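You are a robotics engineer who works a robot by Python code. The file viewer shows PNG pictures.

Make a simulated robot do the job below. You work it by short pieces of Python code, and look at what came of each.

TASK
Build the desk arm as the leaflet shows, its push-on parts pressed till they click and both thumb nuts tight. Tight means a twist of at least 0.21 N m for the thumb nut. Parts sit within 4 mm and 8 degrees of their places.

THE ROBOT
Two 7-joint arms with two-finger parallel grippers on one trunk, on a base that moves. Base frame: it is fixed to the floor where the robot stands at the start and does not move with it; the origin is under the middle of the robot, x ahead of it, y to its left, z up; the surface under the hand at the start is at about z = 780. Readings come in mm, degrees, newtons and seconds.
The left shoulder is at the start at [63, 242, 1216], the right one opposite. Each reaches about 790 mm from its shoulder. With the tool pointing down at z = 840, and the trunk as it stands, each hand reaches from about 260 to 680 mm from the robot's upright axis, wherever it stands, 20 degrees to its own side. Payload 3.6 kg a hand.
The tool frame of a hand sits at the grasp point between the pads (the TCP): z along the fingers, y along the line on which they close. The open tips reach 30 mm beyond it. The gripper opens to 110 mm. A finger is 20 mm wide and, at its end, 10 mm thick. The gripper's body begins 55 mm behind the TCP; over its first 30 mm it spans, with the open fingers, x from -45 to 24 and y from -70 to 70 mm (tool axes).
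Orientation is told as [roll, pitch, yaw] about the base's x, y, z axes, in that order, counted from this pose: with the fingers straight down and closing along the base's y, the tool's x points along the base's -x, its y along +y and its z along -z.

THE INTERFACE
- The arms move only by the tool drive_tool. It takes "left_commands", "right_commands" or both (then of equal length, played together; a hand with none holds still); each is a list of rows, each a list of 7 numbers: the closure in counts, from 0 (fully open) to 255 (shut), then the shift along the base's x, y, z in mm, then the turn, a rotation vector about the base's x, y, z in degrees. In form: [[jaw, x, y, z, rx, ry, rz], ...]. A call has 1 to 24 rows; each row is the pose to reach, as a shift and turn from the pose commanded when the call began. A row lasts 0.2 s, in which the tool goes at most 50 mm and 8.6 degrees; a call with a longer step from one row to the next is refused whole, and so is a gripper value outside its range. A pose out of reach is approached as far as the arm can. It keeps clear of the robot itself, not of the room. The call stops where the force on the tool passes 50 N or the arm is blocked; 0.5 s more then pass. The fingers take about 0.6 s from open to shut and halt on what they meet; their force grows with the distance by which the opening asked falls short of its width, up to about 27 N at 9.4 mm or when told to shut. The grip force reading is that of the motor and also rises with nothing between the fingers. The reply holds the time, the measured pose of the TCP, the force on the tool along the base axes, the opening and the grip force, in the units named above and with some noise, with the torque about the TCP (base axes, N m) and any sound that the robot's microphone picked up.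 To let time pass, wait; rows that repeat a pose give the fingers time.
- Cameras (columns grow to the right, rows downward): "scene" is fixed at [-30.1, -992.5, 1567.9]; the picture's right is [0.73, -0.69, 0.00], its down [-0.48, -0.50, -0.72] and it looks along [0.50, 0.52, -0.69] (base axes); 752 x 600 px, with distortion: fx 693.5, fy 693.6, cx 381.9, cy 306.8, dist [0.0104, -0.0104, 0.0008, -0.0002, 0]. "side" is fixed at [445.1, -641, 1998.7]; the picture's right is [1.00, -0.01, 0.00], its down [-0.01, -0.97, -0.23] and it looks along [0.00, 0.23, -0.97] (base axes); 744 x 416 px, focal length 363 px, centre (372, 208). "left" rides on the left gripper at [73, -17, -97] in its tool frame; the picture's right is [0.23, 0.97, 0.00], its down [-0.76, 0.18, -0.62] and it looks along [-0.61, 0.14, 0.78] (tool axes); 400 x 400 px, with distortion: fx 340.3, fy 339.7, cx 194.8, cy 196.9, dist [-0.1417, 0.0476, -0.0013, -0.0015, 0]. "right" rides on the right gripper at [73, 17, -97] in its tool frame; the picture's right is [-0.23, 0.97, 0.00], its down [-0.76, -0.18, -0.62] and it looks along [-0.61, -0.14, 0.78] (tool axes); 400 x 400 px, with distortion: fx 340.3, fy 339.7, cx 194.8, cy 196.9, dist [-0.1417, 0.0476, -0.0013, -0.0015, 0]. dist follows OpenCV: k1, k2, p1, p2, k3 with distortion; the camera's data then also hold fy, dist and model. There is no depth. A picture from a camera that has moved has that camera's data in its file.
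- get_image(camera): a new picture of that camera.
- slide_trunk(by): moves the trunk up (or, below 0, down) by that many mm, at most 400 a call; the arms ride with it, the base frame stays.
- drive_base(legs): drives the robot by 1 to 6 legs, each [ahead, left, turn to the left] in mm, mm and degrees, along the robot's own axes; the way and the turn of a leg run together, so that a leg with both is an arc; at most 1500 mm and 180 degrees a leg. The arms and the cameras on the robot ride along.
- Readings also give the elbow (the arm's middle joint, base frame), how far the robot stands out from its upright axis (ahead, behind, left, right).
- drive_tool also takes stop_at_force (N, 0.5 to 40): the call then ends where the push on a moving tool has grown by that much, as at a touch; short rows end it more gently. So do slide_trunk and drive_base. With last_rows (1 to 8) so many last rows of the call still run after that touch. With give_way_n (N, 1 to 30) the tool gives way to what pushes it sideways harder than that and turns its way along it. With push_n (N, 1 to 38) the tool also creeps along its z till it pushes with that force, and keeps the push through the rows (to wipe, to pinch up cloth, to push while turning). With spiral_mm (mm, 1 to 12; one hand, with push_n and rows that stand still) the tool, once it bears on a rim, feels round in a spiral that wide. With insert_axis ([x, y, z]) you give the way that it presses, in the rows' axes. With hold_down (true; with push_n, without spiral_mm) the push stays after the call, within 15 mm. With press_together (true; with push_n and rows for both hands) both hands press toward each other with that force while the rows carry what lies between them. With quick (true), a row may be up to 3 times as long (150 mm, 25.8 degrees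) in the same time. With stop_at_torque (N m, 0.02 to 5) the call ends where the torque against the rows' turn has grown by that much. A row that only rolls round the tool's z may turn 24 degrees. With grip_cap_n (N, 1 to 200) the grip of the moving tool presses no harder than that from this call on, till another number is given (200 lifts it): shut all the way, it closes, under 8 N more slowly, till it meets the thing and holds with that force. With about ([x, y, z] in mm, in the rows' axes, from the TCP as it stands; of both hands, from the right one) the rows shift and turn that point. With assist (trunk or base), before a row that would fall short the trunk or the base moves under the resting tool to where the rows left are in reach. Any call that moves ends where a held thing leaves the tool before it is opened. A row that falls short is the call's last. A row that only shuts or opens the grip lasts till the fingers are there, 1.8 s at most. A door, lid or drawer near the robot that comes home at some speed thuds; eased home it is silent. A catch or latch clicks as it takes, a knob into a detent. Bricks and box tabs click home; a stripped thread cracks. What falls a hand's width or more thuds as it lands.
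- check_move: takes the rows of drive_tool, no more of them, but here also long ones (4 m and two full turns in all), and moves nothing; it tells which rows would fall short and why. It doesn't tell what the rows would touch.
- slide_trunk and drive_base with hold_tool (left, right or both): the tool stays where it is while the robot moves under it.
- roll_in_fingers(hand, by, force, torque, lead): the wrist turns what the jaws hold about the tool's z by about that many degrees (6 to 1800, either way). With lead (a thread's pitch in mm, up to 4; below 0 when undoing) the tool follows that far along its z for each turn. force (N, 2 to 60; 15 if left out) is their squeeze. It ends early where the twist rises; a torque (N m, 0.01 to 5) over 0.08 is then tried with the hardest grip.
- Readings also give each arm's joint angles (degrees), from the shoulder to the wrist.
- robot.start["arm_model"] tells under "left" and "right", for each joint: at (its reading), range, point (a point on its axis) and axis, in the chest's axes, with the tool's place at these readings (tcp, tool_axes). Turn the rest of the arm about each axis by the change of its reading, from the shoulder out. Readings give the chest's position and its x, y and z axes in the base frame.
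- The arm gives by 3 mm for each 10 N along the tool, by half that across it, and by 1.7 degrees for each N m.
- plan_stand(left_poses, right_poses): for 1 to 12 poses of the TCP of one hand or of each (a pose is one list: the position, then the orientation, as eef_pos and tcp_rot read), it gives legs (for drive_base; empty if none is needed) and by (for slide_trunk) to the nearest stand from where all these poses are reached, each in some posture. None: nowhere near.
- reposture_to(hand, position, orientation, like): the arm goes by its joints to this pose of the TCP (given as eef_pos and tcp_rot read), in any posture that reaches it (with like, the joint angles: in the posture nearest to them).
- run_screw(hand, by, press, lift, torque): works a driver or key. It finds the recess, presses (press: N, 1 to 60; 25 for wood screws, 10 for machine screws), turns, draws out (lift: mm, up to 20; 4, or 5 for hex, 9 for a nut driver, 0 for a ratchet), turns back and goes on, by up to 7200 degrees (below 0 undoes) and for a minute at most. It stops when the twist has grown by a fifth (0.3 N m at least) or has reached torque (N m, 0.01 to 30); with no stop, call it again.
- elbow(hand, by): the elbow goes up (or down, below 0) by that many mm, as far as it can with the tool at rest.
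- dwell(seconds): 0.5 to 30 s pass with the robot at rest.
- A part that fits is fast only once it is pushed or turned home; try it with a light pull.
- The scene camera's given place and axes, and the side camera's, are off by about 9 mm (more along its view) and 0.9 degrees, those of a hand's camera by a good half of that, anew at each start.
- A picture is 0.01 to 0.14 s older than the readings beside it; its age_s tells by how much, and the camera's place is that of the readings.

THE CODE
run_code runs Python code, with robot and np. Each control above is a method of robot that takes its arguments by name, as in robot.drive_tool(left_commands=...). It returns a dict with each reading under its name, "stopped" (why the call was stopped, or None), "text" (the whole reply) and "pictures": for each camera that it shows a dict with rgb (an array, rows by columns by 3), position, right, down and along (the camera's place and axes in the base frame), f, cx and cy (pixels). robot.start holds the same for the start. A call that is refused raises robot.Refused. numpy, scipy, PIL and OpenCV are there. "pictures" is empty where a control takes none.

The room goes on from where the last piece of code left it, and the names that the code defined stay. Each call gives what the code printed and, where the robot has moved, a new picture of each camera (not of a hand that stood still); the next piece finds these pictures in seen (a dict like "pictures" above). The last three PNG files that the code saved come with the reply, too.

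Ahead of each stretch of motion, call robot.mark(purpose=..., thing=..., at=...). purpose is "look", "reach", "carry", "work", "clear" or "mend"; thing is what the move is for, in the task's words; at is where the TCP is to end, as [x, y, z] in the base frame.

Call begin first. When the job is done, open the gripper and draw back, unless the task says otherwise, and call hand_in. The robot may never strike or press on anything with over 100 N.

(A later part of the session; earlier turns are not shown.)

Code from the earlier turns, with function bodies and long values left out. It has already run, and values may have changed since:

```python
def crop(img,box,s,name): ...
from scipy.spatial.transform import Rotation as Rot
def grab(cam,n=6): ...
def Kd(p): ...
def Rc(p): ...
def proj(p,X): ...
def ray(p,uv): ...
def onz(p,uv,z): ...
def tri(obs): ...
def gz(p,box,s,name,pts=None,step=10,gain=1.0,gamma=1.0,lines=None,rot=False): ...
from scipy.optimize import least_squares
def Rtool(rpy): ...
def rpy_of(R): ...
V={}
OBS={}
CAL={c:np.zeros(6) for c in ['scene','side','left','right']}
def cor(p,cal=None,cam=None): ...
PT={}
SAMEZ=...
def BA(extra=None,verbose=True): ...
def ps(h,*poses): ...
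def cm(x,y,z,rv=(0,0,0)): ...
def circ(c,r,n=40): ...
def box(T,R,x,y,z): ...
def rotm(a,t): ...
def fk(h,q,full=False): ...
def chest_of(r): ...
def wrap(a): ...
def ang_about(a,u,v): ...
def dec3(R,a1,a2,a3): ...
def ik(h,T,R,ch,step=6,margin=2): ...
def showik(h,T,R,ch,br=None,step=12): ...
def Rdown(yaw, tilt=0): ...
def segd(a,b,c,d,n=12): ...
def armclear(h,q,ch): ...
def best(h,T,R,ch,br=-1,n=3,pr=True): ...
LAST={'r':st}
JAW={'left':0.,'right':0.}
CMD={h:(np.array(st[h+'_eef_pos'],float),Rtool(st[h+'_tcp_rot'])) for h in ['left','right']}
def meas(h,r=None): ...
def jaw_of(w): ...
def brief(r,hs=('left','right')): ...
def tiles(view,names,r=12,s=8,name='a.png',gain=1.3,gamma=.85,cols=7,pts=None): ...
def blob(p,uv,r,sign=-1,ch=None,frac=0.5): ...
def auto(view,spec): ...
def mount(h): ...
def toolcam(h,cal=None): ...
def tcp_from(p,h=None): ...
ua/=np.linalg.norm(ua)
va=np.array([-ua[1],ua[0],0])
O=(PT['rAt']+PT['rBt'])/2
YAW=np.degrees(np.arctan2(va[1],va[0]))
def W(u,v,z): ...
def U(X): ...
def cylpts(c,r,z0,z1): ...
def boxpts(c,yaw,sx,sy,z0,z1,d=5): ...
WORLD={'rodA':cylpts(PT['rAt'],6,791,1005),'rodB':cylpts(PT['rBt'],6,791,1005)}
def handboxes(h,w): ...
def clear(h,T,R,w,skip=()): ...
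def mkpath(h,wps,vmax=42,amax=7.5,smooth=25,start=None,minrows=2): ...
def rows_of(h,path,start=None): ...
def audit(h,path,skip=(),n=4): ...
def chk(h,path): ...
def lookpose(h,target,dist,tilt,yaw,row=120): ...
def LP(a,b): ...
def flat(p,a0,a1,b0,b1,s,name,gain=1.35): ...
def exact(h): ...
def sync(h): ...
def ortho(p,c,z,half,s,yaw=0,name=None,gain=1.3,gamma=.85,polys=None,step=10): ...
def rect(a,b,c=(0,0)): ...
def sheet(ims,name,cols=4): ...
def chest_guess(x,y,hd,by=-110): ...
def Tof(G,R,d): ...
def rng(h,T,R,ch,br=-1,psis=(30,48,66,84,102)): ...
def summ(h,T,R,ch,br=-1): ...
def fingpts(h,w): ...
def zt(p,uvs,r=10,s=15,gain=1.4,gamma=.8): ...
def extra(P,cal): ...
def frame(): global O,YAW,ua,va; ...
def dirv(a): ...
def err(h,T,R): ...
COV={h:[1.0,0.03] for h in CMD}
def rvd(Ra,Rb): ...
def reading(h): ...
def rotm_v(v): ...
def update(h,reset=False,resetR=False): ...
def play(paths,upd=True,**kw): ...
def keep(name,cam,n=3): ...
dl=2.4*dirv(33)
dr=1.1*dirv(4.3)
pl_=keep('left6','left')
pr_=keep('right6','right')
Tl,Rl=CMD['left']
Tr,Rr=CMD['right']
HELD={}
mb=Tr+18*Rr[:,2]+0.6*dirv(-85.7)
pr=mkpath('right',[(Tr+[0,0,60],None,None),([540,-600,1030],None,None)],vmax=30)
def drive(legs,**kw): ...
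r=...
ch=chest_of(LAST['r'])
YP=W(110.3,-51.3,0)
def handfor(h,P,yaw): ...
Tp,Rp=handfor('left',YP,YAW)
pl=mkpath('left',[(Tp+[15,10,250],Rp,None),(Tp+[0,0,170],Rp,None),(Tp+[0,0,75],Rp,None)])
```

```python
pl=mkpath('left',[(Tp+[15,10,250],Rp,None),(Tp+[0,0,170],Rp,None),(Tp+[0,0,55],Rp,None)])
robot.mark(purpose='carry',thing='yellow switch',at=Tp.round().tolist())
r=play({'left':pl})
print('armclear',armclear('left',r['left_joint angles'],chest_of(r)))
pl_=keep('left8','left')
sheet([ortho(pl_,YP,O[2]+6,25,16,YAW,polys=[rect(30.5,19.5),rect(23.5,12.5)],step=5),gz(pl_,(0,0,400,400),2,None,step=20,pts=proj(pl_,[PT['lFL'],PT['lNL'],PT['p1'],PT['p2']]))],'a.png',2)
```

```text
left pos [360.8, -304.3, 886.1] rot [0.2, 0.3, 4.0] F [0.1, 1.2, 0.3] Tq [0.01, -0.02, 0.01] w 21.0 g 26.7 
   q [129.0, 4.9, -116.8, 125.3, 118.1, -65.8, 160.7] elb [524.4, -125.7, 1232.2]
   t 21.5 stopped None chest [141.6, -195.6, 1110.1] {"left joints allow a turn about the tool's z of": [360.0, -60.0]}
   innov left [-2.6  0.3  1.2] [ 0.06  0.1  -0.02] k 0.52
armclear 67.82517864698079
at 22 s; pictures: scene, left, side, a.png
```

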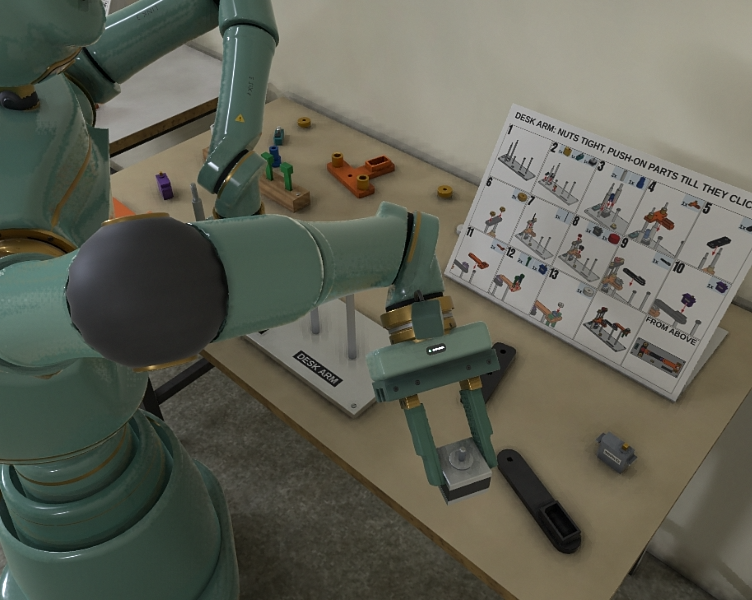

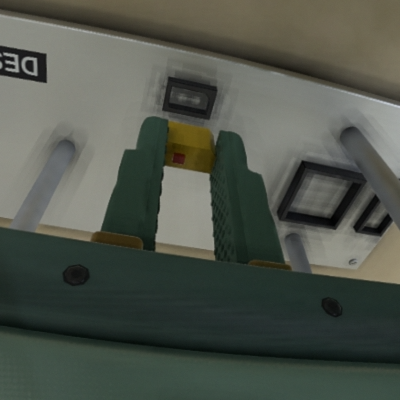

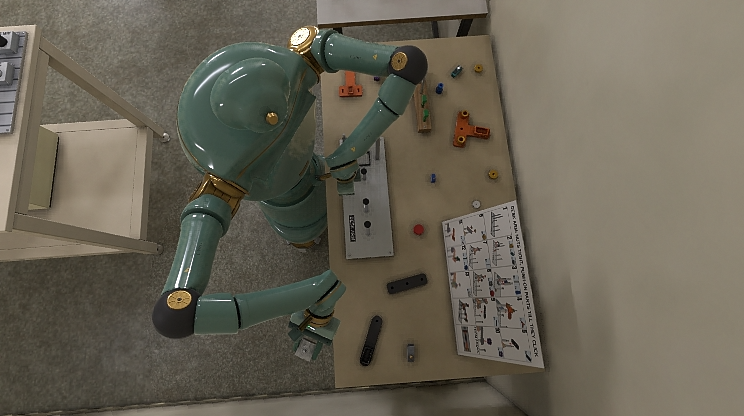

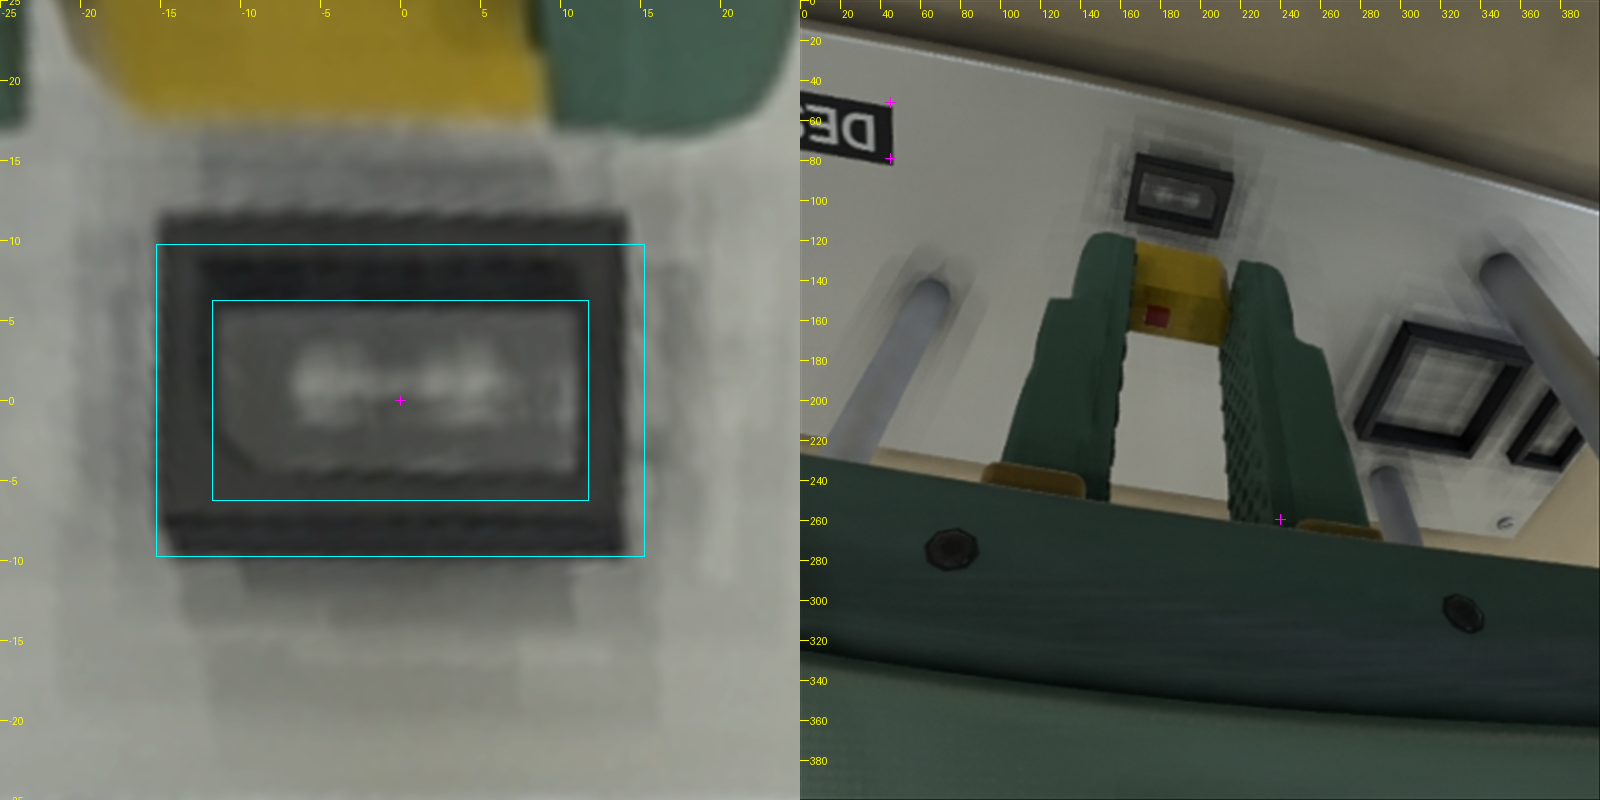

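```python
for nm,(u,v,a,b) in dict(Y=(110,-50,29,18.7),M=(0,0,50,50),T=(-57,0,25,52)).items():
    for i,(x,y) in enumerate([(1,1),(1,-1),(-1,-1),(-1,1)]): PT[nm+str(i)]=W(u+x*a/2,v+y*b/2,6)
nm=['Y0','Y1','Y2','Y3','M0','M1','M2','M3','T0','T3','lFL','lNL','sFL','cFL']
sheet(zt(pl_,proj(pl_,[PT[n] for n in nm]),r=10,s=15),'a.png',5)
sc=cor(V['scene0'])
gz(sc,(195,245,275,340),14,'b.png',step=5,gain=1.6,gamma=.6,pts=proj(sc,[PT[n] for n in nm]))
print(dict(zip(nm,proj(sc,[PT[n] for n in nm]).round(1).tolist())))
```

```text
{'Y0': [270.1, 324.3], 'Y1': [261.0, 330.6], 'Y2': [248.8, 321.8], 'Y3': [257.9, 315.7], 'M0': [260.3, 276.4], 'M1': [237.2, 291.1], 'M2': [218.1, 277.8], 'M3': [241.2, 263.8], 'T0': [234.4, 258.7], 'T3': [225.3, 252.7], 'lFL': [300.7, 350.0], 'lNL': [292.3, 355.9], 'sFL': [245.2, 244.4], 'cFL': [245.1, 240.0]}
at 22 s; pictures: a.png, b.png
```

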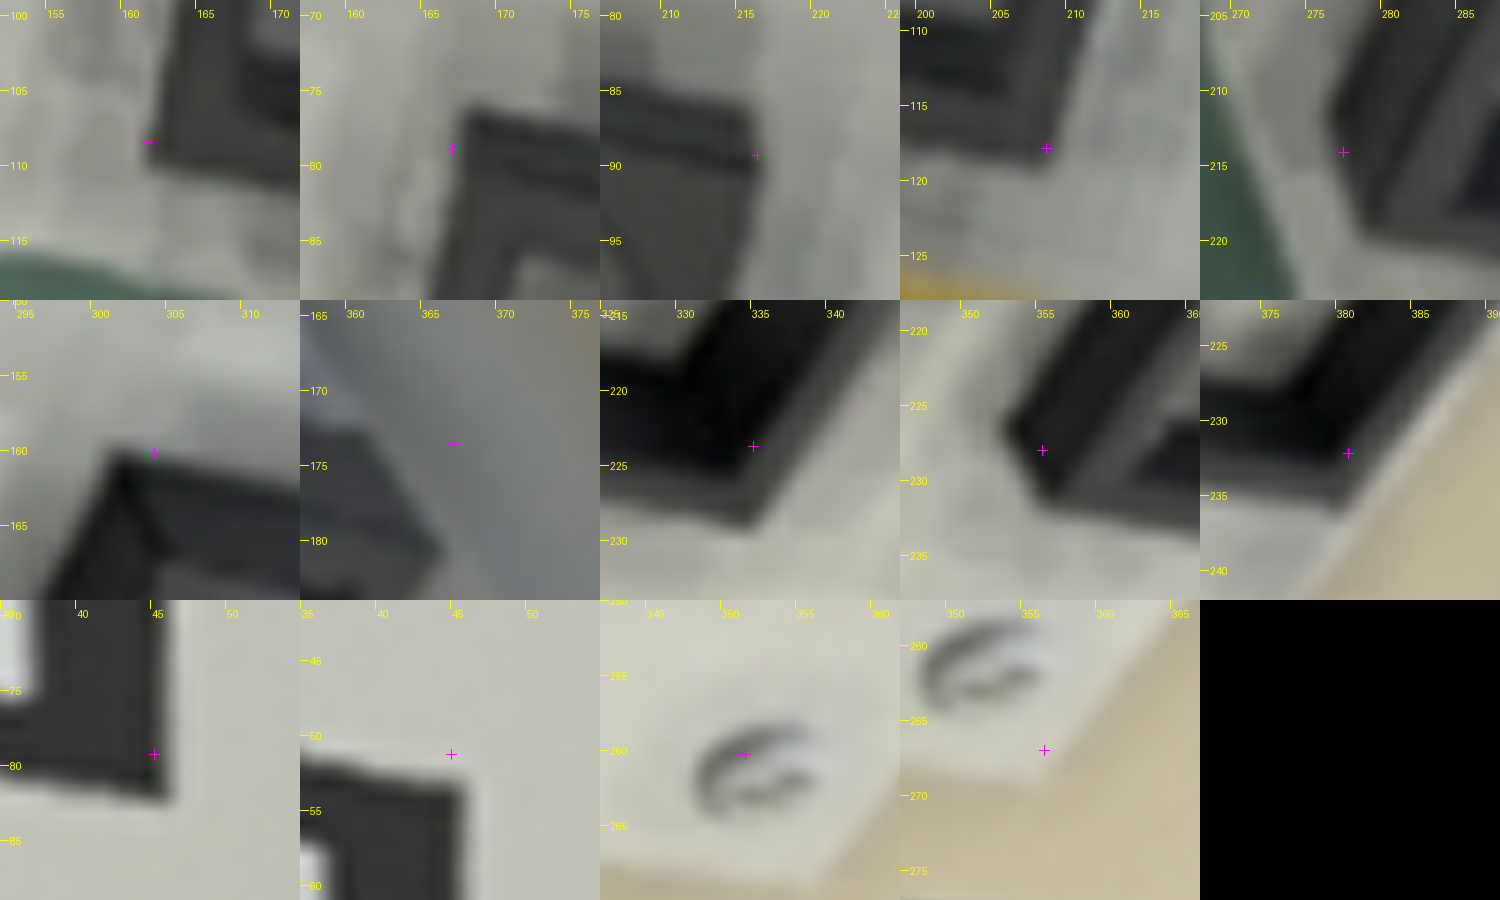

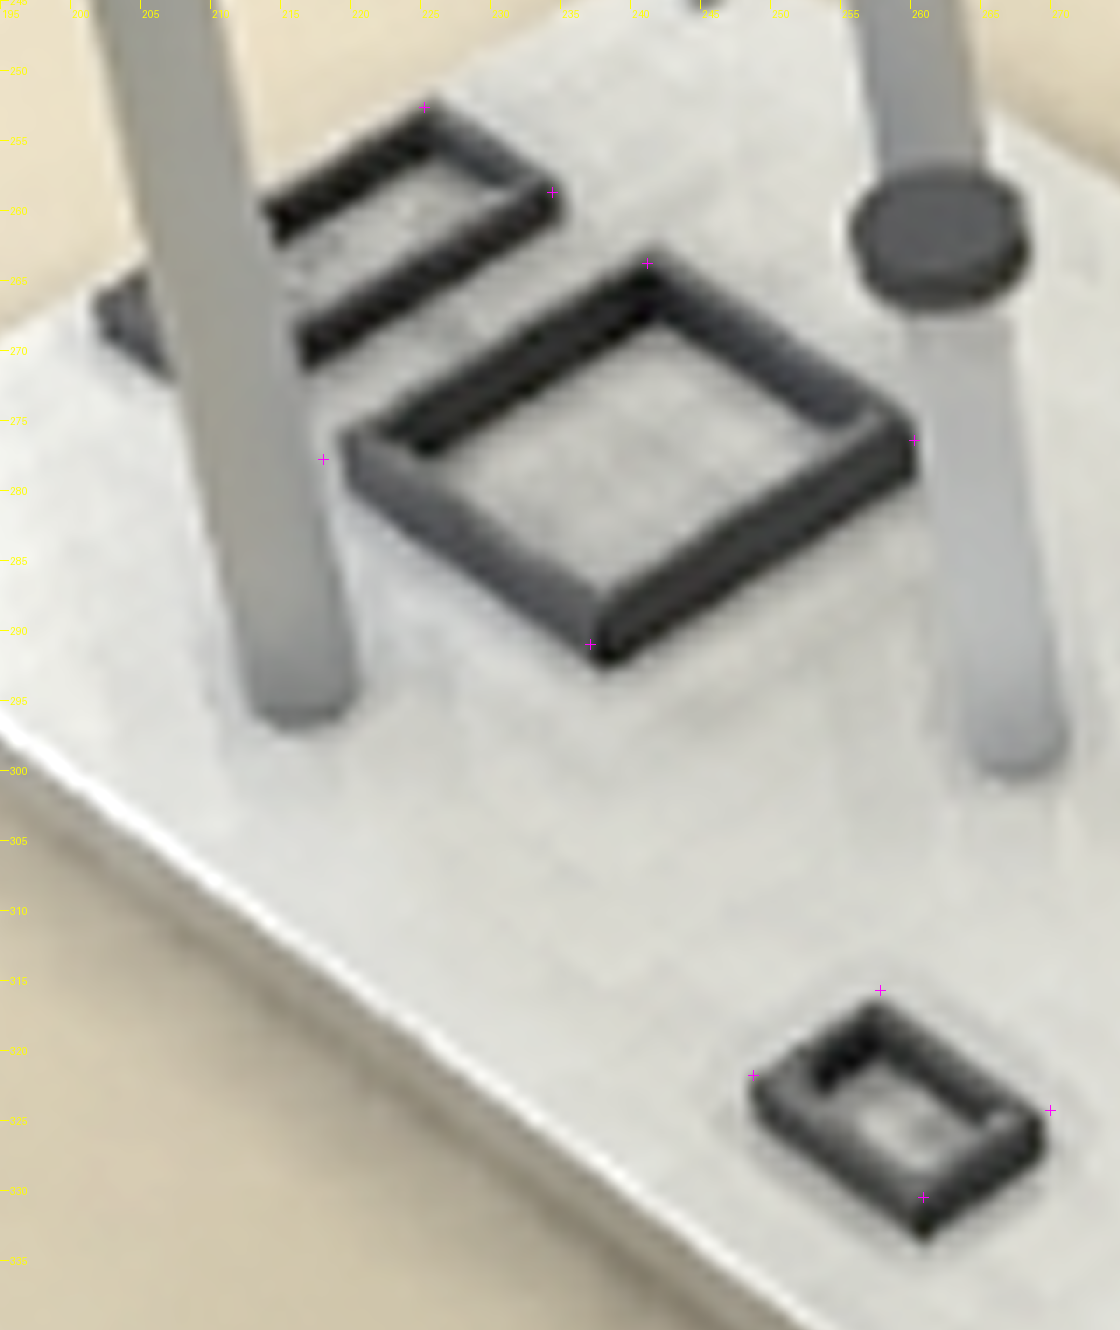

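```python
OBS['left8']=dict(Y0=(161.6,110.1),Y1=(167.2,80.8),Y2=(216.5,90.8),Y3=(208.8,119.6),M0=(278.7,219.8),M1=(305.3,167.3),M2=(366.8,180.8),M3=(335.3,229.3),T0=(355.6,231.8),T3=(380.6,236.2),lFL=(46.6,82.6),lNL=(45.9,53.3),sFL=(352.5,261.4),cFL=(356.2,269.3),M1b=(301.4,159.5))
OBS['scene0'].update(Y0=(269.6,324.8),Y2=(248.5,322.4),Y3=(257.6,316.2),M0=(260.2,275.4),M2=(219,276.4),M3=(241.8,262.5),T0=(235,257.8),T3=(225.8,251.9),M1b=(238.2,292.9),T2=(201.5,266.5))
OBS['right5']=dict(mot=(193.9,139.8),m1=(143.6,117.8),m2=(249.5,95.0),m3=(271.2,202.6),m4=(156.2,221.8))
OBS['left5']=dict(ydot=(184.4,159.0))
SAMEZ+= [['Y0','Y1','Y2','Y3'],['M0','M1','M2','M3'],['T0','T2','T3']];SAMEZ[1].append('M1b')
PT.pop('T1')
auto('left7',dict(sFL=(6,-1),rkR=(6,1),nutL=(6,-1),carL=(9,-1)))
OBS['left7'].pop('rkR')
DV={}
from scipy.sparse import lil_matrix
def BA(extra=None,verbose=True):
    cams=list(CAL); names=sorted({n for o in OBS.values() for n in o})
    for n in names:
        if n not in PT:
            ob=[(cor(V[v]),np.array(o[n])) for v,o in OBS.items() if n in o]
            PT[n]=tri(ob)[0] if len(ob)>1 else onz(ob[0][0],ob[0][1],788)[0]
    hv=[v for v in OBS if V[v]['cam'] in('left','right') and OBS[v]]
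    x0=np.r_[np.concatenate([CAL[c] for c in cams]),np.concatenate([DV.get(v,np.zeros(6)) for v in hv]),np.concatenate([PT[n] for n in names])]
    o2=24+6*len(hv)
    def f(x,rep=False):
        cal={c:x[6*i:6*i+6] for i,c in enumerate(cams)}; dv={v:x[24+6*i:30+6*i] for i,v in enumerate(hv)}
        P={n:x[o2+3*i:o2+3*i+3] for i,n in enumerate(names)}
        r=[]
        for v,o in OBS.items():
            if not o: continue
            p=cor(V[v],cal[V[v]['cam']]+dv.get(v,0))
            e=proj(p,[P[n] for n in o])-np.array(list(o.values()))
            if rep: print(v,'rms %.2f'%np.sqrt((e**2).mean()),dv.get(v,np.zeros(1)).round(2),{n:tuple(q.round(1).tolist()) for n,q in zip(o,e) if np.abs(q).max()>0.9})
            r.append(e.ravel()/(0.3 if V[v]['cam'] in('scene','side') else 0.4))
        for c in cams:
            s=[6,6,9,.6,.6,.6] if c in('scene','side') else [3,3,4,.35,.35,.35]
            r.append(cal[c]/s)
        for v in hv: r.append(dv[v]/([.9,.9,.9,.12,.12,.12] if 'T' in V[v] else [1.2,1.2,1.2,.17,.17,.17]))
        for g in SAMEZ:
            z=np.array([P[n][2] for n in g if n in P]); r.append((z-z.mean())/0.3)
        if extra: r.append(extra(P,cal))
        return np.concatenate(r)
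    s=least_squares(f,x0,loss='soft_l1',f_scale=2.5,x_scale='jac',ftol=1e-6)
    for i,c in enumerate(cams): CAL[c]=s.x[6*i:6*i+6]
    for i,v in enumerate(hv): DV[v]=s.x[24+6*i:30+6*i]
    for i,n in enumerate(names): PT[n]=s.x[o2+3*i:o2+3*i+3]
    if verbose:
        f(s.x,True); print(CAL)
    return s
def corv(v): return cor(V[v],CAL[V[v]['cam']]+DV.get(v,0))
s=BA(extra);frame()
print({n:U(PT[n]).round(1).tolist() for n in ['Y0','Y1','Y2','Y3','M0','M1','M2','M3','T0','T2','T3','p1','p2','p3','rAt','rBt','rAb','cNL','cFR','tp1','m1','ydot','faH']})
print(np.linalg.norm(PT['m1']-PT['m2']),np.linalg.norm(PT['m3']-PT['m2']),np.linalg.norm(PT['tp1']-PT['tp3']))
```

```text
sFL [254.9  37.9] [-0.3  1.4]; rkR [275.3 156.3] [-0.2  0.1]; nutL [381.7 247.5] [-0.6  0.6]; carL [291.9 231.8] [-0.5  0.5]; 
scene0 rms 0.17 [0.] {'mot': (1.0, -0.2)}
side0 rms 0.20 [0.] {}
left0 rms 0.13 [ 0.21  0.79  0.44 -0.08 -0.    0.07] {}
right0 rms 0.14 [-0.37  0.98  0.16 -0.08  0.07 -0.06] {}
right1 rms 0.11 [-0.18  0.63  0.39 -0.09 -0.02 -0.06] {}
left1 rms 0.13 [ 0.09  0.12  0.4  -0.1  -0.01  0.01] {}
right2 rms 0.12 [-0.21  0.21 -0.17  0.01 -0.03 -0.02] {}
left2 rms 0.10 [-0.27  0.2   0.53 -0.03 -0.07  0.05] {}
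left4 rms 0.02 [ 0.12 -0.35 -0.09  0.02  0.01  0.  ] {}
right4 rms 0.14 [ 0.38  0.72 -1.26 -0.04  0.03 -0.02] {}
left8 rms 0.16 [-0.31 -0.91 -0.61  0.05 -0.01 -0.01] {}
right5 rms 0.24 [ 0.39  0.6   1.55  0.01 -0.05 -0.03] {}
left5 rms 0.02 [ 0.11  0.58  0.06 -0.03  0.01 -0.  ] {}
left7 rms 0.13 [ 0.16 -0.26 -0.55  0.02  0.03  0.03] {}
{'scene': array([-1.08,  9.32, -0.39,  0.55,  0.37,  0.27]), 'side': array([-1.1 , -6.32,  9.72, -0.7 , -0.27, -0.24]), 'left': array([ 2.31,  2.02, -4.91, -0.51, -0.02,  0.34]), 'right': array([-4.17, -0.33,  6.63, -0.1 , -0.38,  0.14])}
frame [ 408.33 -190.77  791.63] 4.071152273029084
{'Y0': [124.6, -41.7, 6.2], 'Y1': [124.5, -60.1, 6.1], 'Y2': [95.7, -60.4, 6.1], 'Y3': [95.6, -41.6, 6.1], 'M0': [23.7, 26.1, 7.7], 'M1': [23.5, -22.9, 7.7], 'M2': [-25.8, -22.5, 7.6], 'M3': [-25.7, 26.7, 7.7], 'T0': [-46.7, 28.3, 5.0], 'T2': [-71.1, -25.0, 5.0], 'T3': [-71.7, 28.4, 5.0], 'p1': [70.6, 0.5, 79.2], 'p2': [183.6, 0.2, 129.9], 'p3': [262.6, 0.0, 178.5], 'rAt': [0.4, -49.4, 213.6], 'rBt': [-0.4, 49.4, 213.4], 'rAb': [0.3, -50.1, 0.1], 'cNL': [-78.3, -77.3, 0.0], 'cFR': [340.6, 77.7, 0.0], 'tp1': [443.8, 63.8, -1.0], 'm1': [603.3, 206.9, 21.1], 'ydot': [-418.8, 71.7, 9.6], 'faH': [-380.0, -22.5, -1.1]}
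42.14163134306424 42.085541256548005 100.1252967977144
at 22 s; pictures: none, as the robot has not moved
```

```python
ZT=781.8
def seenat(view,X):
    a=corv(view);b=cor(V[view]);return b['position']+(np.array(X)-a['position'])@Rc(a).T@Rc(b)
HELD['left']['p']=np.array([-1.0,0,37.5])
Yc=np.mean([PT['Y%d'%i] for i in range(4)],0);Yc[2]=O[2]
Yh=seenat('left8',Yc);Tp,Rp=handfor('left',Yh,YAW);print(Yc,Yh,Tp,CMD['left'][0])
def line(h,T,R=None,step=4.,jaw=None,start=None):
    T0,R0_=start or CMD[h];R=R0_ if R is None else R;n=max(1,int(np.ceil(np.linalg.norm(T-T0)/step)))
    return [(T0+(T-T0)*(i+1)/n,rotm_v(rvd(R,R0_)*(i+1)/n)@R0_,JAW[h] if jaw is None else jaw) for i in range(n)]
r=play({'left':mkpath('left',[(Tp+[0,0,11],Rp,None)],vmax=18)},upd=False)
r=play({'left':line('left',Tp-[0,0,3],step=2.5)},stop_at_force=4)
print('height over aim',CMD['left'][0]-Tp)
pl_=keep('left9','left')
gz(pl_,(120,80,260,220),6,'a.png',gain=1.5,gamma=.7)
```

```text
[ 365.32 -304.21  791.63] [ 366.41 -303.5   791.77] [ 365.56 -303.64  829.28] [ 362.3  -304.06  885.36]
left pos [365.0, -301.5, 842.5] rot [0.2, 0.3, 4.0] F [-1.0, 1.0, -0.3] Tq [0.02, 0.02, 0.03] w 21.0 g 27.1 
   q [123.6, 3.3, -121.8, 123.9, 109.2, -62.8, 162.7] elb [530.8, -134.8, 1202.8]
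   t 23.0 stopped None chest [141.6, -195.6, 1110.1] {"left joints allow a turn about the tool's z of": [360.0, -10.0]}
left pos [366.9, -303.8, 837.5] rot [0.3, 0.4, 3.7] F [0.3, -0.2, -0.4] Tq [0.0, 0.0, 0.0] w 21.0 g 27.2 
   q [122.2, 3.2, -122.1, 123.4, 108.1, -63.1, 163.0] elb [532.0, -136.5, 1197.6]
   t 24.2 stopped stopped in row 4 (left hand): the force on the tool changed by as much as was asked; the commanded pose now lies on the row's line, as far along as the tool got chest [141.1, -195.5, 1112.3] {"left joints allow a turn about the tool's z of": [350.0, -10.0], 'stopped in row 4 (left hand)': "the force on the tool changed by as much as was asked; the commanded pose now lies on the row's line, as far along as the tool got"}
   innov left [ 1.2  0.9 11.9] [ 0.14  0.18 -0.2 ] k 1.00
height over aim [1.21 0.85 8.91]
at 24 s; pictures: scene, left, side, a.png
```

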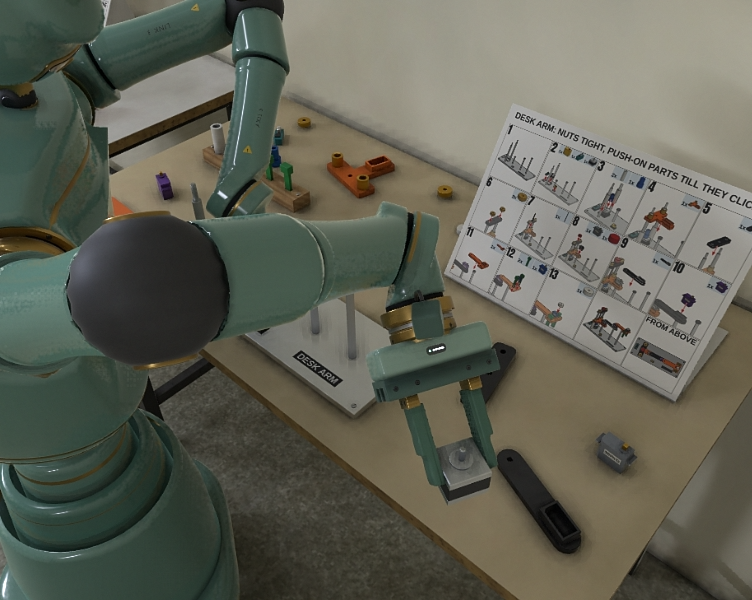

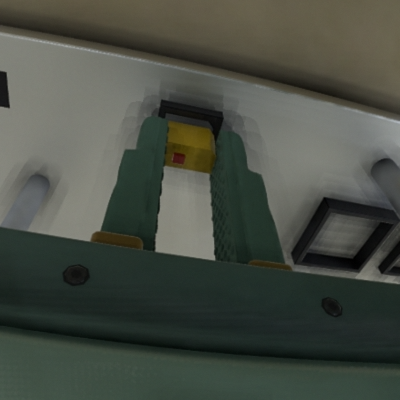

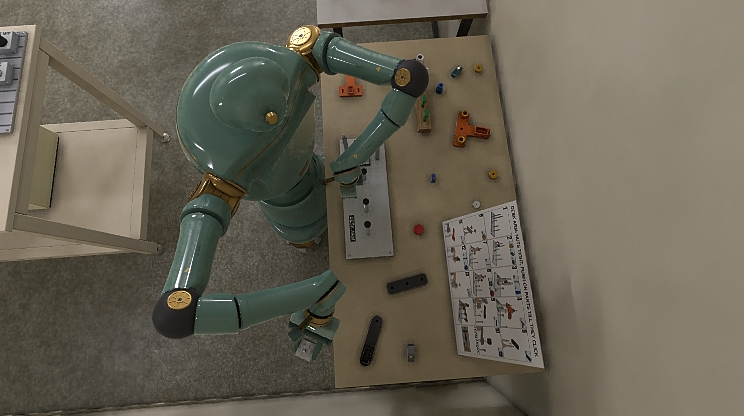

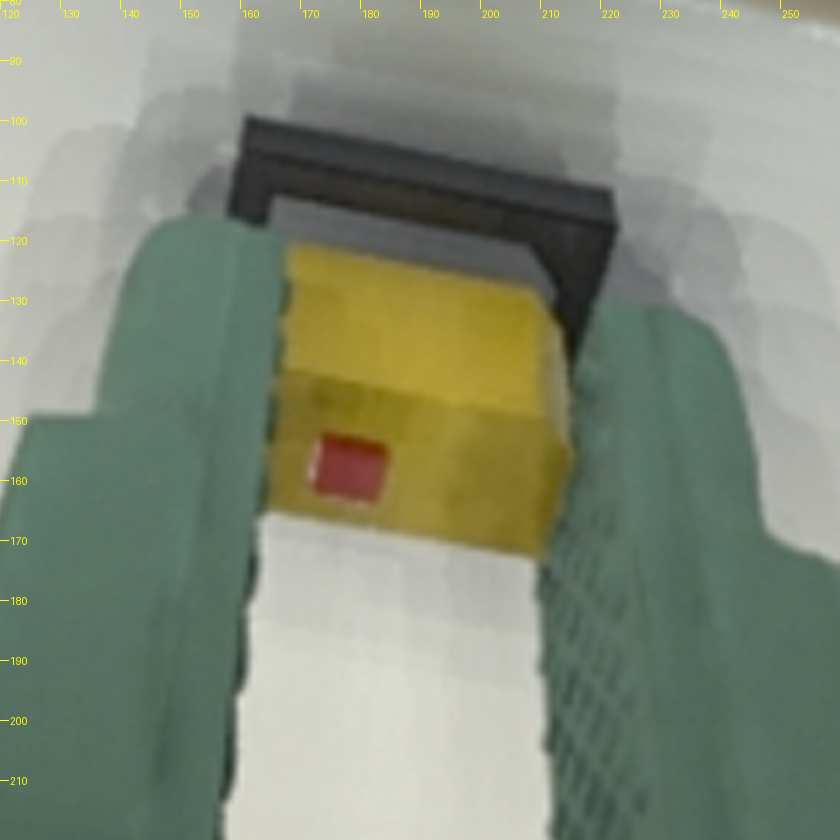

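```python
nm=['Y1','Y2','M0','M1','M3','M1b','lFL','lNL']
print(proj(pl_,[PT[n] for n in nm]))
sheet(zt(pl_,proj(pl_,[PT[n] for n in nm]),r=10,s=15,gain=1.6,gamma=.65),'a.png',4)
```

```text
[[159.64 104.75]
 [222.37 116.76]
 [293.73 261.7 ]
 [328.48 205.35]
 [358.41 270.54]
 [323.46 195.21]
 [  9.58 106.18]
 [  6.11  71.  ]]
at 24 s; pictures: a.png
```

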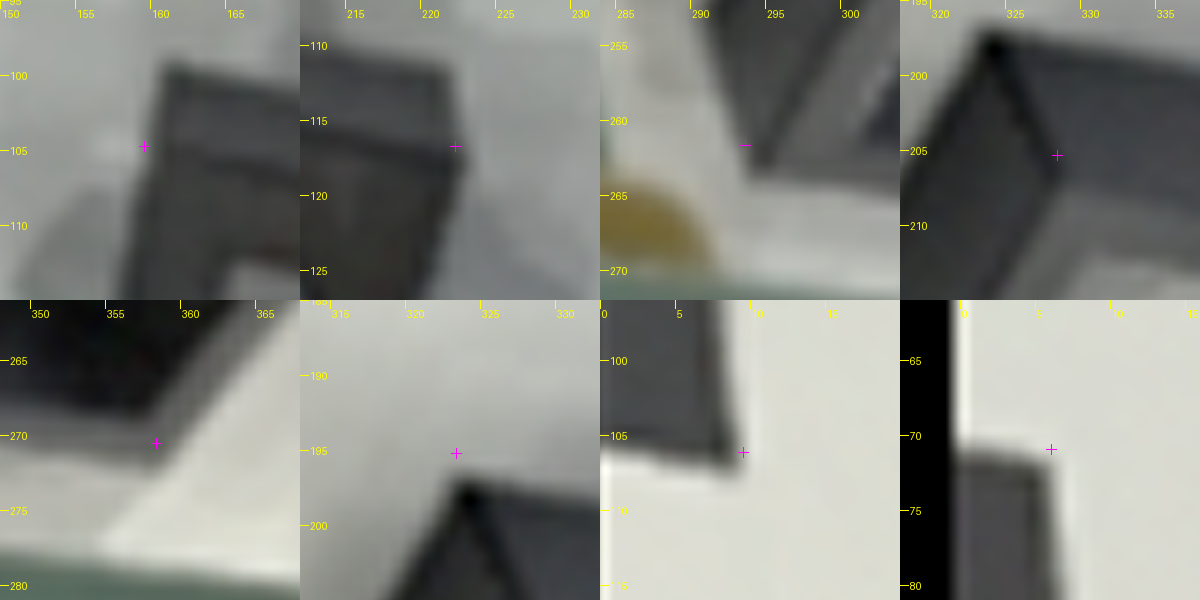

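```python
OBS['left9']=dict(Y1=(159.8,105.2),Y2=(223,117.7),M0=(293.8,263.6),M1=(328.7,207.3),M3=(358.6,272.2),M1b=(323.3,196.2),lFL=(9.4,107.7),lNL=(6.1,71.8))
def locate(view,obs=None,srot=0.12,spos=1.5):
    o=obs or OBS[view];X=np.array([PT[n] for n in o]);uv=np.array(list(o.values()));h=V[view]['cam']
    f=lambda d:np.r_[((proj(cor(V[view],CAL[h]+d),X)-uv)/0.4).ravel(),d[:3]/spos,d[3:]/srot]
    s=least_squares(f,np.zeros(6));DV[view]=s.x
    T=V[view]['T'];a=corv(view);b=cor(V[view]);Tt=a['position']+(T-b['position'])@Rc(b).T@Rc(a)
    print(view,'true-est',(Tt-T).round(2),'rot',s.x[3:].round(2),'rms %.2f'%(np.sqrt(np.mean(s.fun[:-6]**2))*.4));return Tt
Tt=locate('left9');print(Tt,U(Tt))
p=corv('left9');R=CMD['left'][1]
print('part bottom',U(Tt+R@HELD['left']['p']),'pocket',U(Yc))
for z in (6,7,8,9): print(z,U(onz(p,[(167.3,120),(208.3,127.5),(165,112.3),(208,120.3)],O[2]+z)).round(1).tolist())
for z in (24,25,26,27): print(z,U(onz(p,[(166.5,141.3),(214.5,150),(163.5,165),(211,173)],O[2]+z)).round(1).tolist())
```

```text
left9 true-est [-0.19 -0.13 -0.66] rot [ 0.12  0.03 -0.07] rms 0.35
[ 366.58 -302.91  837.54] [108.89 -49.6   45.91]
part bottom [108.78 -48.78   8.4 ] pocket [110.1  -50.95   0.  ]
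6 [[120.1, -53.9, 6.0], [100.9, -54.2, 6.0], [121.8, -57.5, 6.0], [101.9, -57.8, 6.0]]
7 [[120.1, -54.4, 7.0], [101.0, -54.7, 7.0], [121.8, -57.9, 7.0], [102.0, -58.2, 7.0]]
8 [[120.1, -54.9, 8.0], [101.2, -55.2, 8.0], [121.8, -58.4, 8.0], [102.2, -58.7, 8.0]]
9 [[120.2, -55.4, 9.0], [101.3, -55.7, 9.0], [121.8, -58.9, 9.0], [102.3, -59.2, 9.0]]
24 [[119.2, -53.1, 24.0], [98.7, -53.3, 24.0], [118.5, -41.2, 24.0], [97.2, -41.5, 24.0]]
25 [[119.3, -53.7, 25.0], [98.9, -53.9, 25.0], [118.5, -41.9, 25.0], [97.4, -42.2, 25.0]]
26 [[119.3, -54.3, 26.0], [99.1, -54.5, 26.0], [118.6, -42.5, 26.0], [97.6, -42.8, 26.0]]
27 [[119.3, -54.8, 27.0], [99.3, -55.0, 27.0], [118.6, -43.2, 27.0], [97.8, -43.5, 27.0]]
at 24 s; pictures: none, as the robot has not moved
```

```python
T,R=CMD['left'];T1=T+1.2*ua-2.2*va
path=[(T1+[0,0,0.5],R,255),(T1,R,255)]+line('left',T1-[0,0,12],step=2,start=(T1,R))
r=play({'left':path},stop_at_force=4)
print('part bottom',U(CMD['left'][0]+R@HELD['left']['p']))
pl_=keep('left10','left')
gz(pl_,(120,80,260,220),6,'a.png',gain=1.5,gamma=.7)
```

```text
left pos [362.9, -304.2, 831.0] rot [0.2, 0.2, 3.9] F [1.5, 0.1, 3.1] Tq [0.0, -0.03, 0.02] w 21.0 g 27.5 
   q [121.3, 2.3, -122.7, 122.8, 106.8, -62.6, 163.8] elb [532.1, -139.8, 1193.5]
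   t 26.2 stopped stopped in row 7 (left hand): the force on the tool changed by as much as was asked; the commanded pose now lies on the row's line, as far along as the tool got chest [141.1, -195.5, 1112.4] {"left joints allow a turn about the tool's z of": [350.0, -10.0], 'heard': 'snap', 'stopped in row 7 (left hand)': "the force on the tool changed by as much as was asked; the commanded pose now lies on the row's line, as far along as the tool got"}
   innov left [-1.4  0.   4.9] [-0.01 -0.04  0.  ] k 1.00
part bottom [109.73 -52.14   1.91]
at 26 s; pictures: scene, left, side, a.png
```

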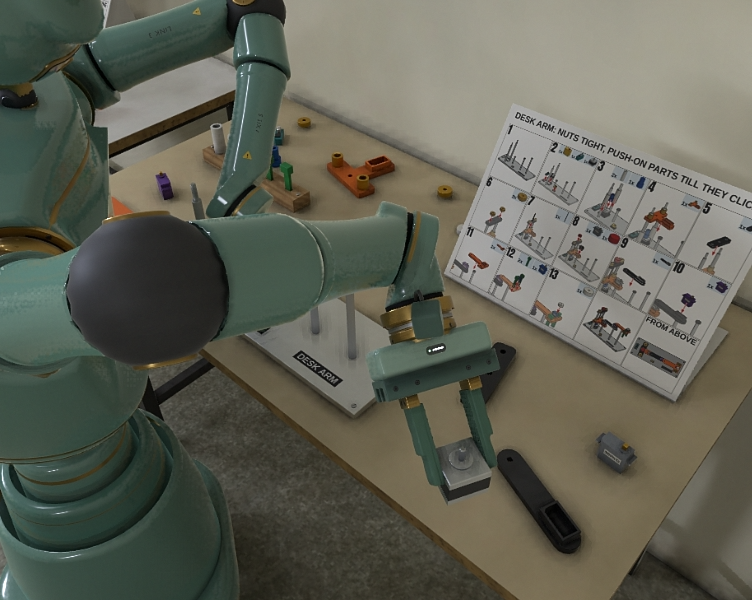

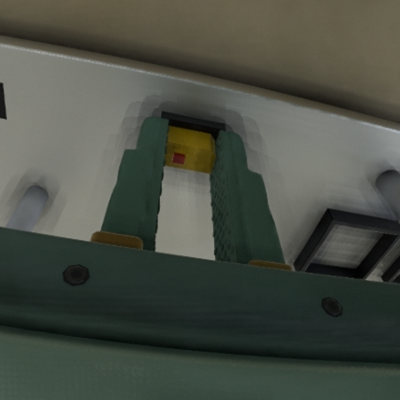

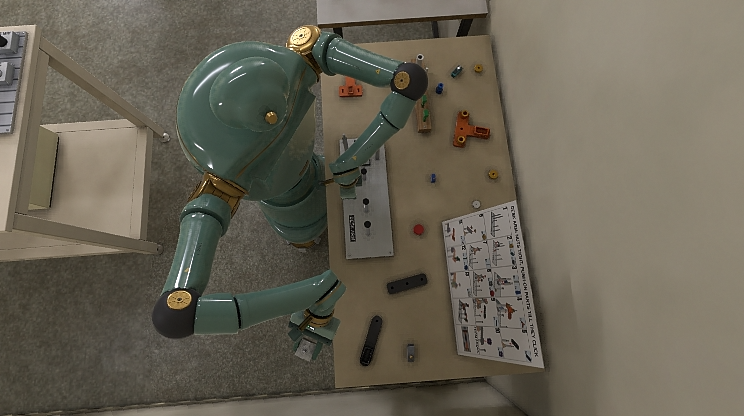

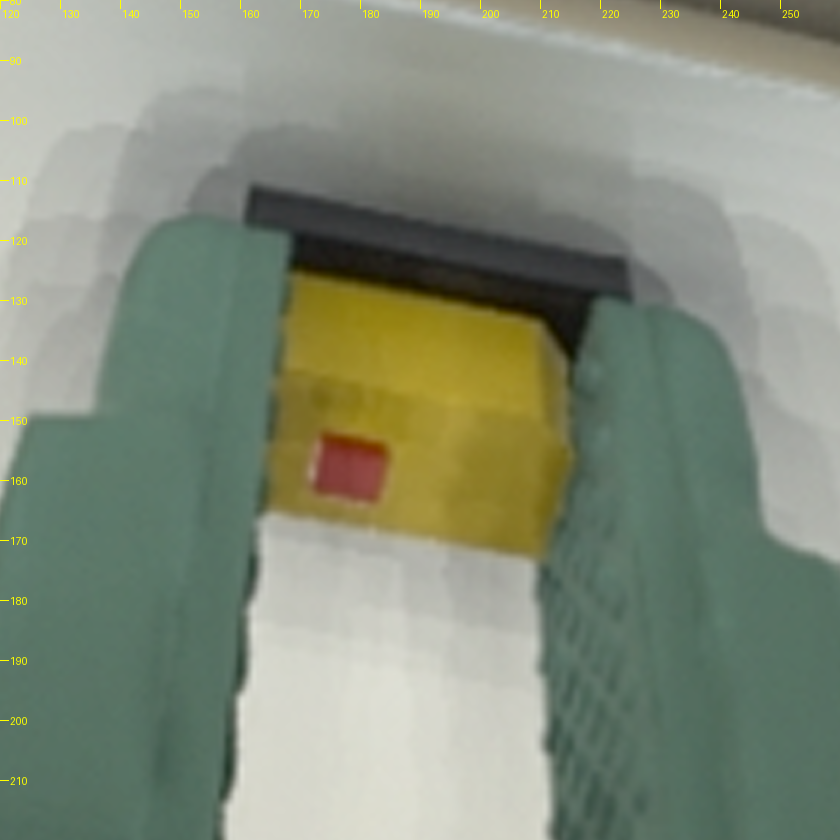

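```python
def hold(h,d,n=3,jaw=None):
    T,R=CMD[h];return [(T+np.array(d,float),R,JAW[h] if jaw is None else jaw)]*n
robot.mark(purpose='work',thing='yellow switch',at=CMD['left'][0].round().tolist())
r=play({'left':hold('left',[0,0,-1.2],1)+hold('left',[0,0,-2.2],2)},upd=False)
r=play({'left':hold('left',[0,0,2.2],1)+hold('left',[0,0,4.1],3)},upd=False)
```

```text
left pos [362.9, -304.2, 831.0] rot [0.2, 0.2, 3.9] F [0.8, -0.8, 4.7] Tq [-0.01, -0.08, -0.05] w 21.0 g 26.7 
   q [121.3, 2.3, -122.7, 122.8, 106.8, -62.6, 163.8] elb [532.1, -139.8, 1193.5]
   t 26.8 stopped None chest [141.0, -195.4, 1112.4] {"left joints allow a turn about the tool's z of": [350.0, -10.0]}
left pos [364.2, -303.9, 833.7] rot [0.1, 0.4, 3.9] F [-2.3, -0.8, -0.3] Tq [0.01, 0.08, 0.01] w 21.0 g 27.1 
   q [121.6, 2.7, -122.5, 123.0, 107.4, -62.7, 163.3] elb [533.6, -140.3, 1190.7]
   t 27.7 stopped None chest [140.9, -195.5, 1112.4] {'left_mean force': [-0.86, -0.22, -0.2], 'right_mean force': [0.3, 0.1, -2.62], "left joints allow a turn about the tool's z of": [350.0, -10.0], 'heard': 'pop'}
at 28 s; pictures: scene, side
```

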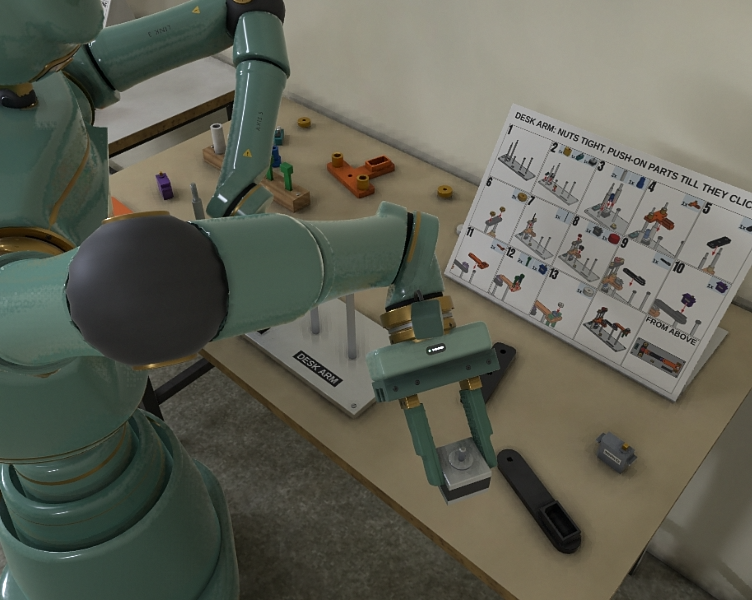

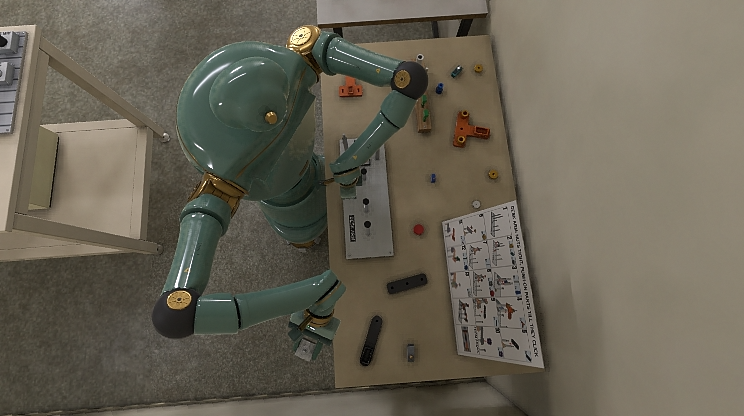

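```python
T,R=CMD['left']
robot.mark(purpose='work',thing='yellow switch',at=(T-[0,0,2]).round().tolist())
path=hold('left',[0,0,4],1)+hold('left',[0,0,8],2)+[(T+[0,0,z],R,255) for z in (5,2,0)]
r=play({'left':path},upd=False)
r=play({'left':hold('left',[0,0,0],3)},push_n=20)
print(r['text'])
```

```text
left pos [363.4, -303.9, 833.6] rot [0.2, 0.3, 3.9] F [0.2, -0.2, 0.7] Tq [0.03, -0.02, -0.01] w 21.0 g 27.1 
   q [121.8, 2.4, -122.5, 122.9, 107.5, -62.6, 163.5] elb [531.1, -141.9, 1195.6]
   t 29.2 stopped None chest [141.1, -195.5, 1112.3] {"left joints allow a turn about the tool's z of": [350.0, -10.0]}
left pos [362.5, -303.3, 831.3] rot [0.1, 0.0, 3.9] F [1.9, 2.1, 20.9] Tq [0.08, -0.06, 0.01] w 21.0 g 26.7 
   q [121.4, 2.1, -122.9, 122.7, 106.7, -62.4, 163.8] elb [532.6, -145.7, 1195.9]
   t 30.1 stopped None chest [140.3, -193.3, 1112.7] {'left_mean force': [1.37, 1.59, 13.57], 'right_mean force': [-0.1, -0.08, -2.82], "left joints allow a turn about the tool's z of": [350.0, -10.0], 'heard': 'snap'}
   innov left [-0.2  0.8 -2. ] [-0.11 -0.16  0.06] k 1.00
time_s: 30.1
left_eef_pos: [362.5, -303.3, 831.3]
left_tcp_rot: [0.1, 0.0, 3.9]
left_contact_force: [1.9, 2.1, 20.9]
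left_mean force: [1.37, 1.59, 13.57]
left_ft_torque: [0.08, -0.06, 0.01]
left_width: 21.0
left_grasp_force: 26.7
left_joint angles: [121.4, 2.1, -122.9, 122.7, 106.7, -62.4, 163.8]
left_elbow: [532.6, -145.7, 1195.9]
right_eef_pos: [277.2, -766.5, 1030.5]
right_tcp_rot: [0.0, 49.9, 66.7]
right_contact_force: [-0.6, -0.6, -2.5]
right_mean force: [-0.1, -0.08, -2.82]
right_ft_torque: [0.02, -0.01, -0.01]
right_width: 41.9
right_grasp_force: 27.3
right_joint angles: [-21.6, 135.3, 25.4, 116.8, 120.0, -117.2, -3.9]
right_elbow: [77.5, -673.3, 1284.5]
left joints allow a turn about the tool's z of: [350.0, -10.0]
trunk travel left (down, up): [-226.0, 537.0]
robot x, y, heading: [72.7, -160.3, -27.9]
stands out: [522.0, 325.0, 309.0, 531.0]
chest position: [140.3, -193.3, 1112.7]
chest axes: [[0.8615, -0.4568, -0.2218], [0.4685, 0.8835, 0.0001], [0.1959, -0.104, 0.9751]]
heard: snap
at 30 s; pictures: scene, side
```

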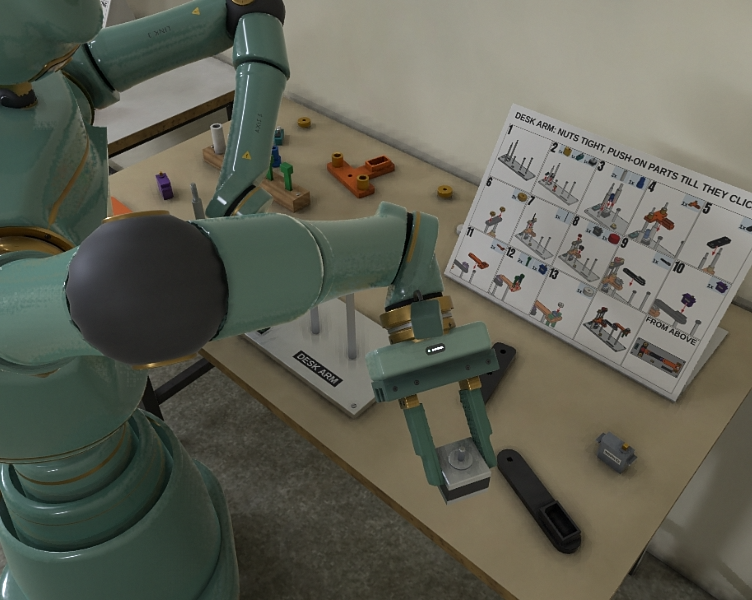

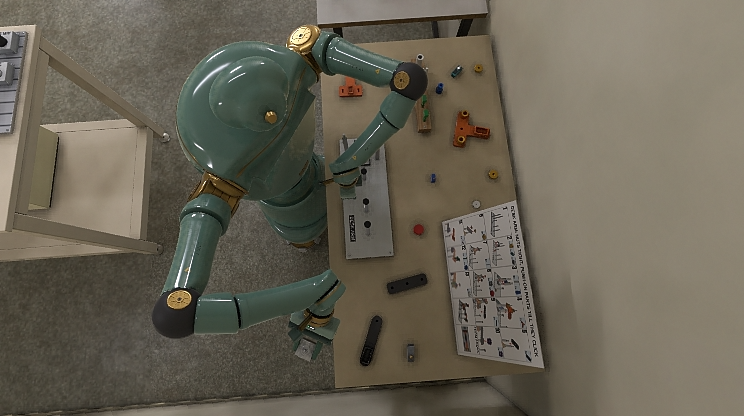

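```python
r=play({'left':hold('left',[0,0,3],1)+hold('left',[0,0,5.2],3)},upd=False)
```

```text
left pos [362.5, -303.4, 831.3] rot [0.2, 0.1, 3.9] F [-0.5, 3.6, 4.8] Tq [0.05, -0.03, 0.03] w 21.0 g 26.5 
   q [121.5, 2.1, -122.8, 122.7, 107.0, -62.5, 163.7] elb [532.6, -145.7, 1195.9]
   t 30.9 stopped None chest [140.8, -193.4, 1112.4] {'left_mean force': [0.13, 3.65, 5.14], 'right_mean force': [-0.15, 0.26, -2.55], "left joints allow a turn about the tool's z of": [350.0, -10.0]}
at 31 s; pictures: scene, side
```

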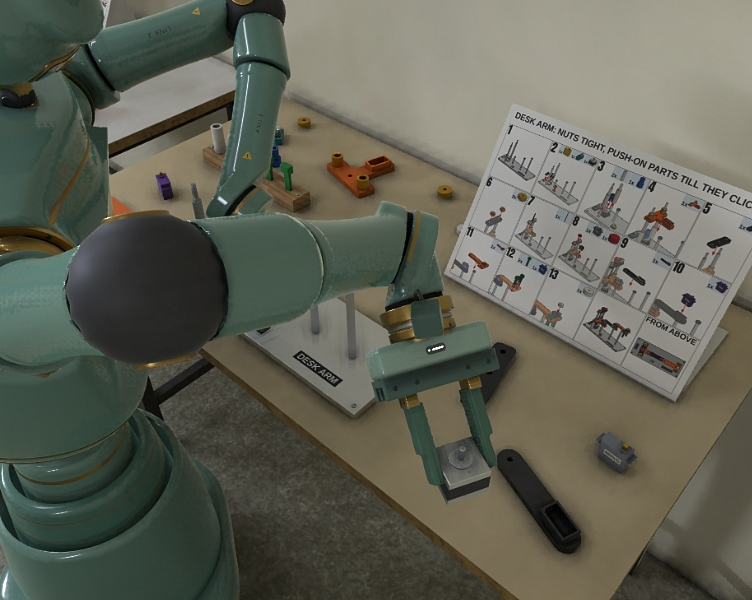

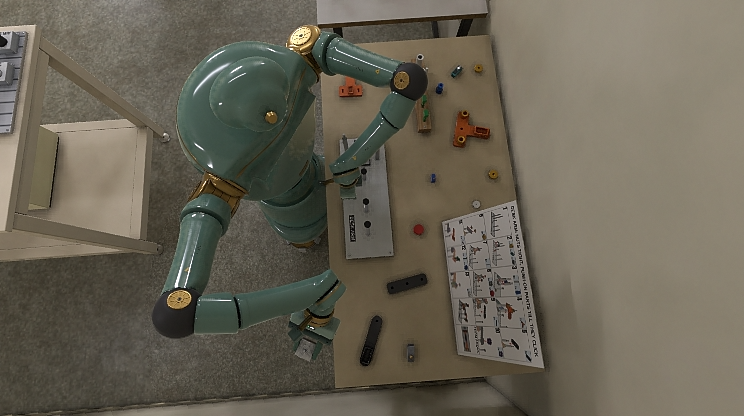

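```python
r=play({'left':hold('left',[0,0.5,2.5],4)},upd=False)
```

```text
left pos [362.5, -303.3, 831.3] rot [0.2, 0.1, 3.9] F [1.8, 2.7, -1.2] Tq [0.0, -0.08, 0.02] w 21.0 g 27.2 
   q [121.5, 2.1, -122.8, 122.8, 106.8, -62.4, 163.9] elb [531.2, -144.5, 1193.2]
   t 31.8 stopped None chest [141.2, -194.9, 1113.2] {'left_mean force': [1.99, 2.28, -1.34], 'right_mean force': [0.14, 0.19, -2.7], "left joints allow a turn about the tool's z of": [350.0, -10.0]}
at 32 s; pictures: scene, side
```

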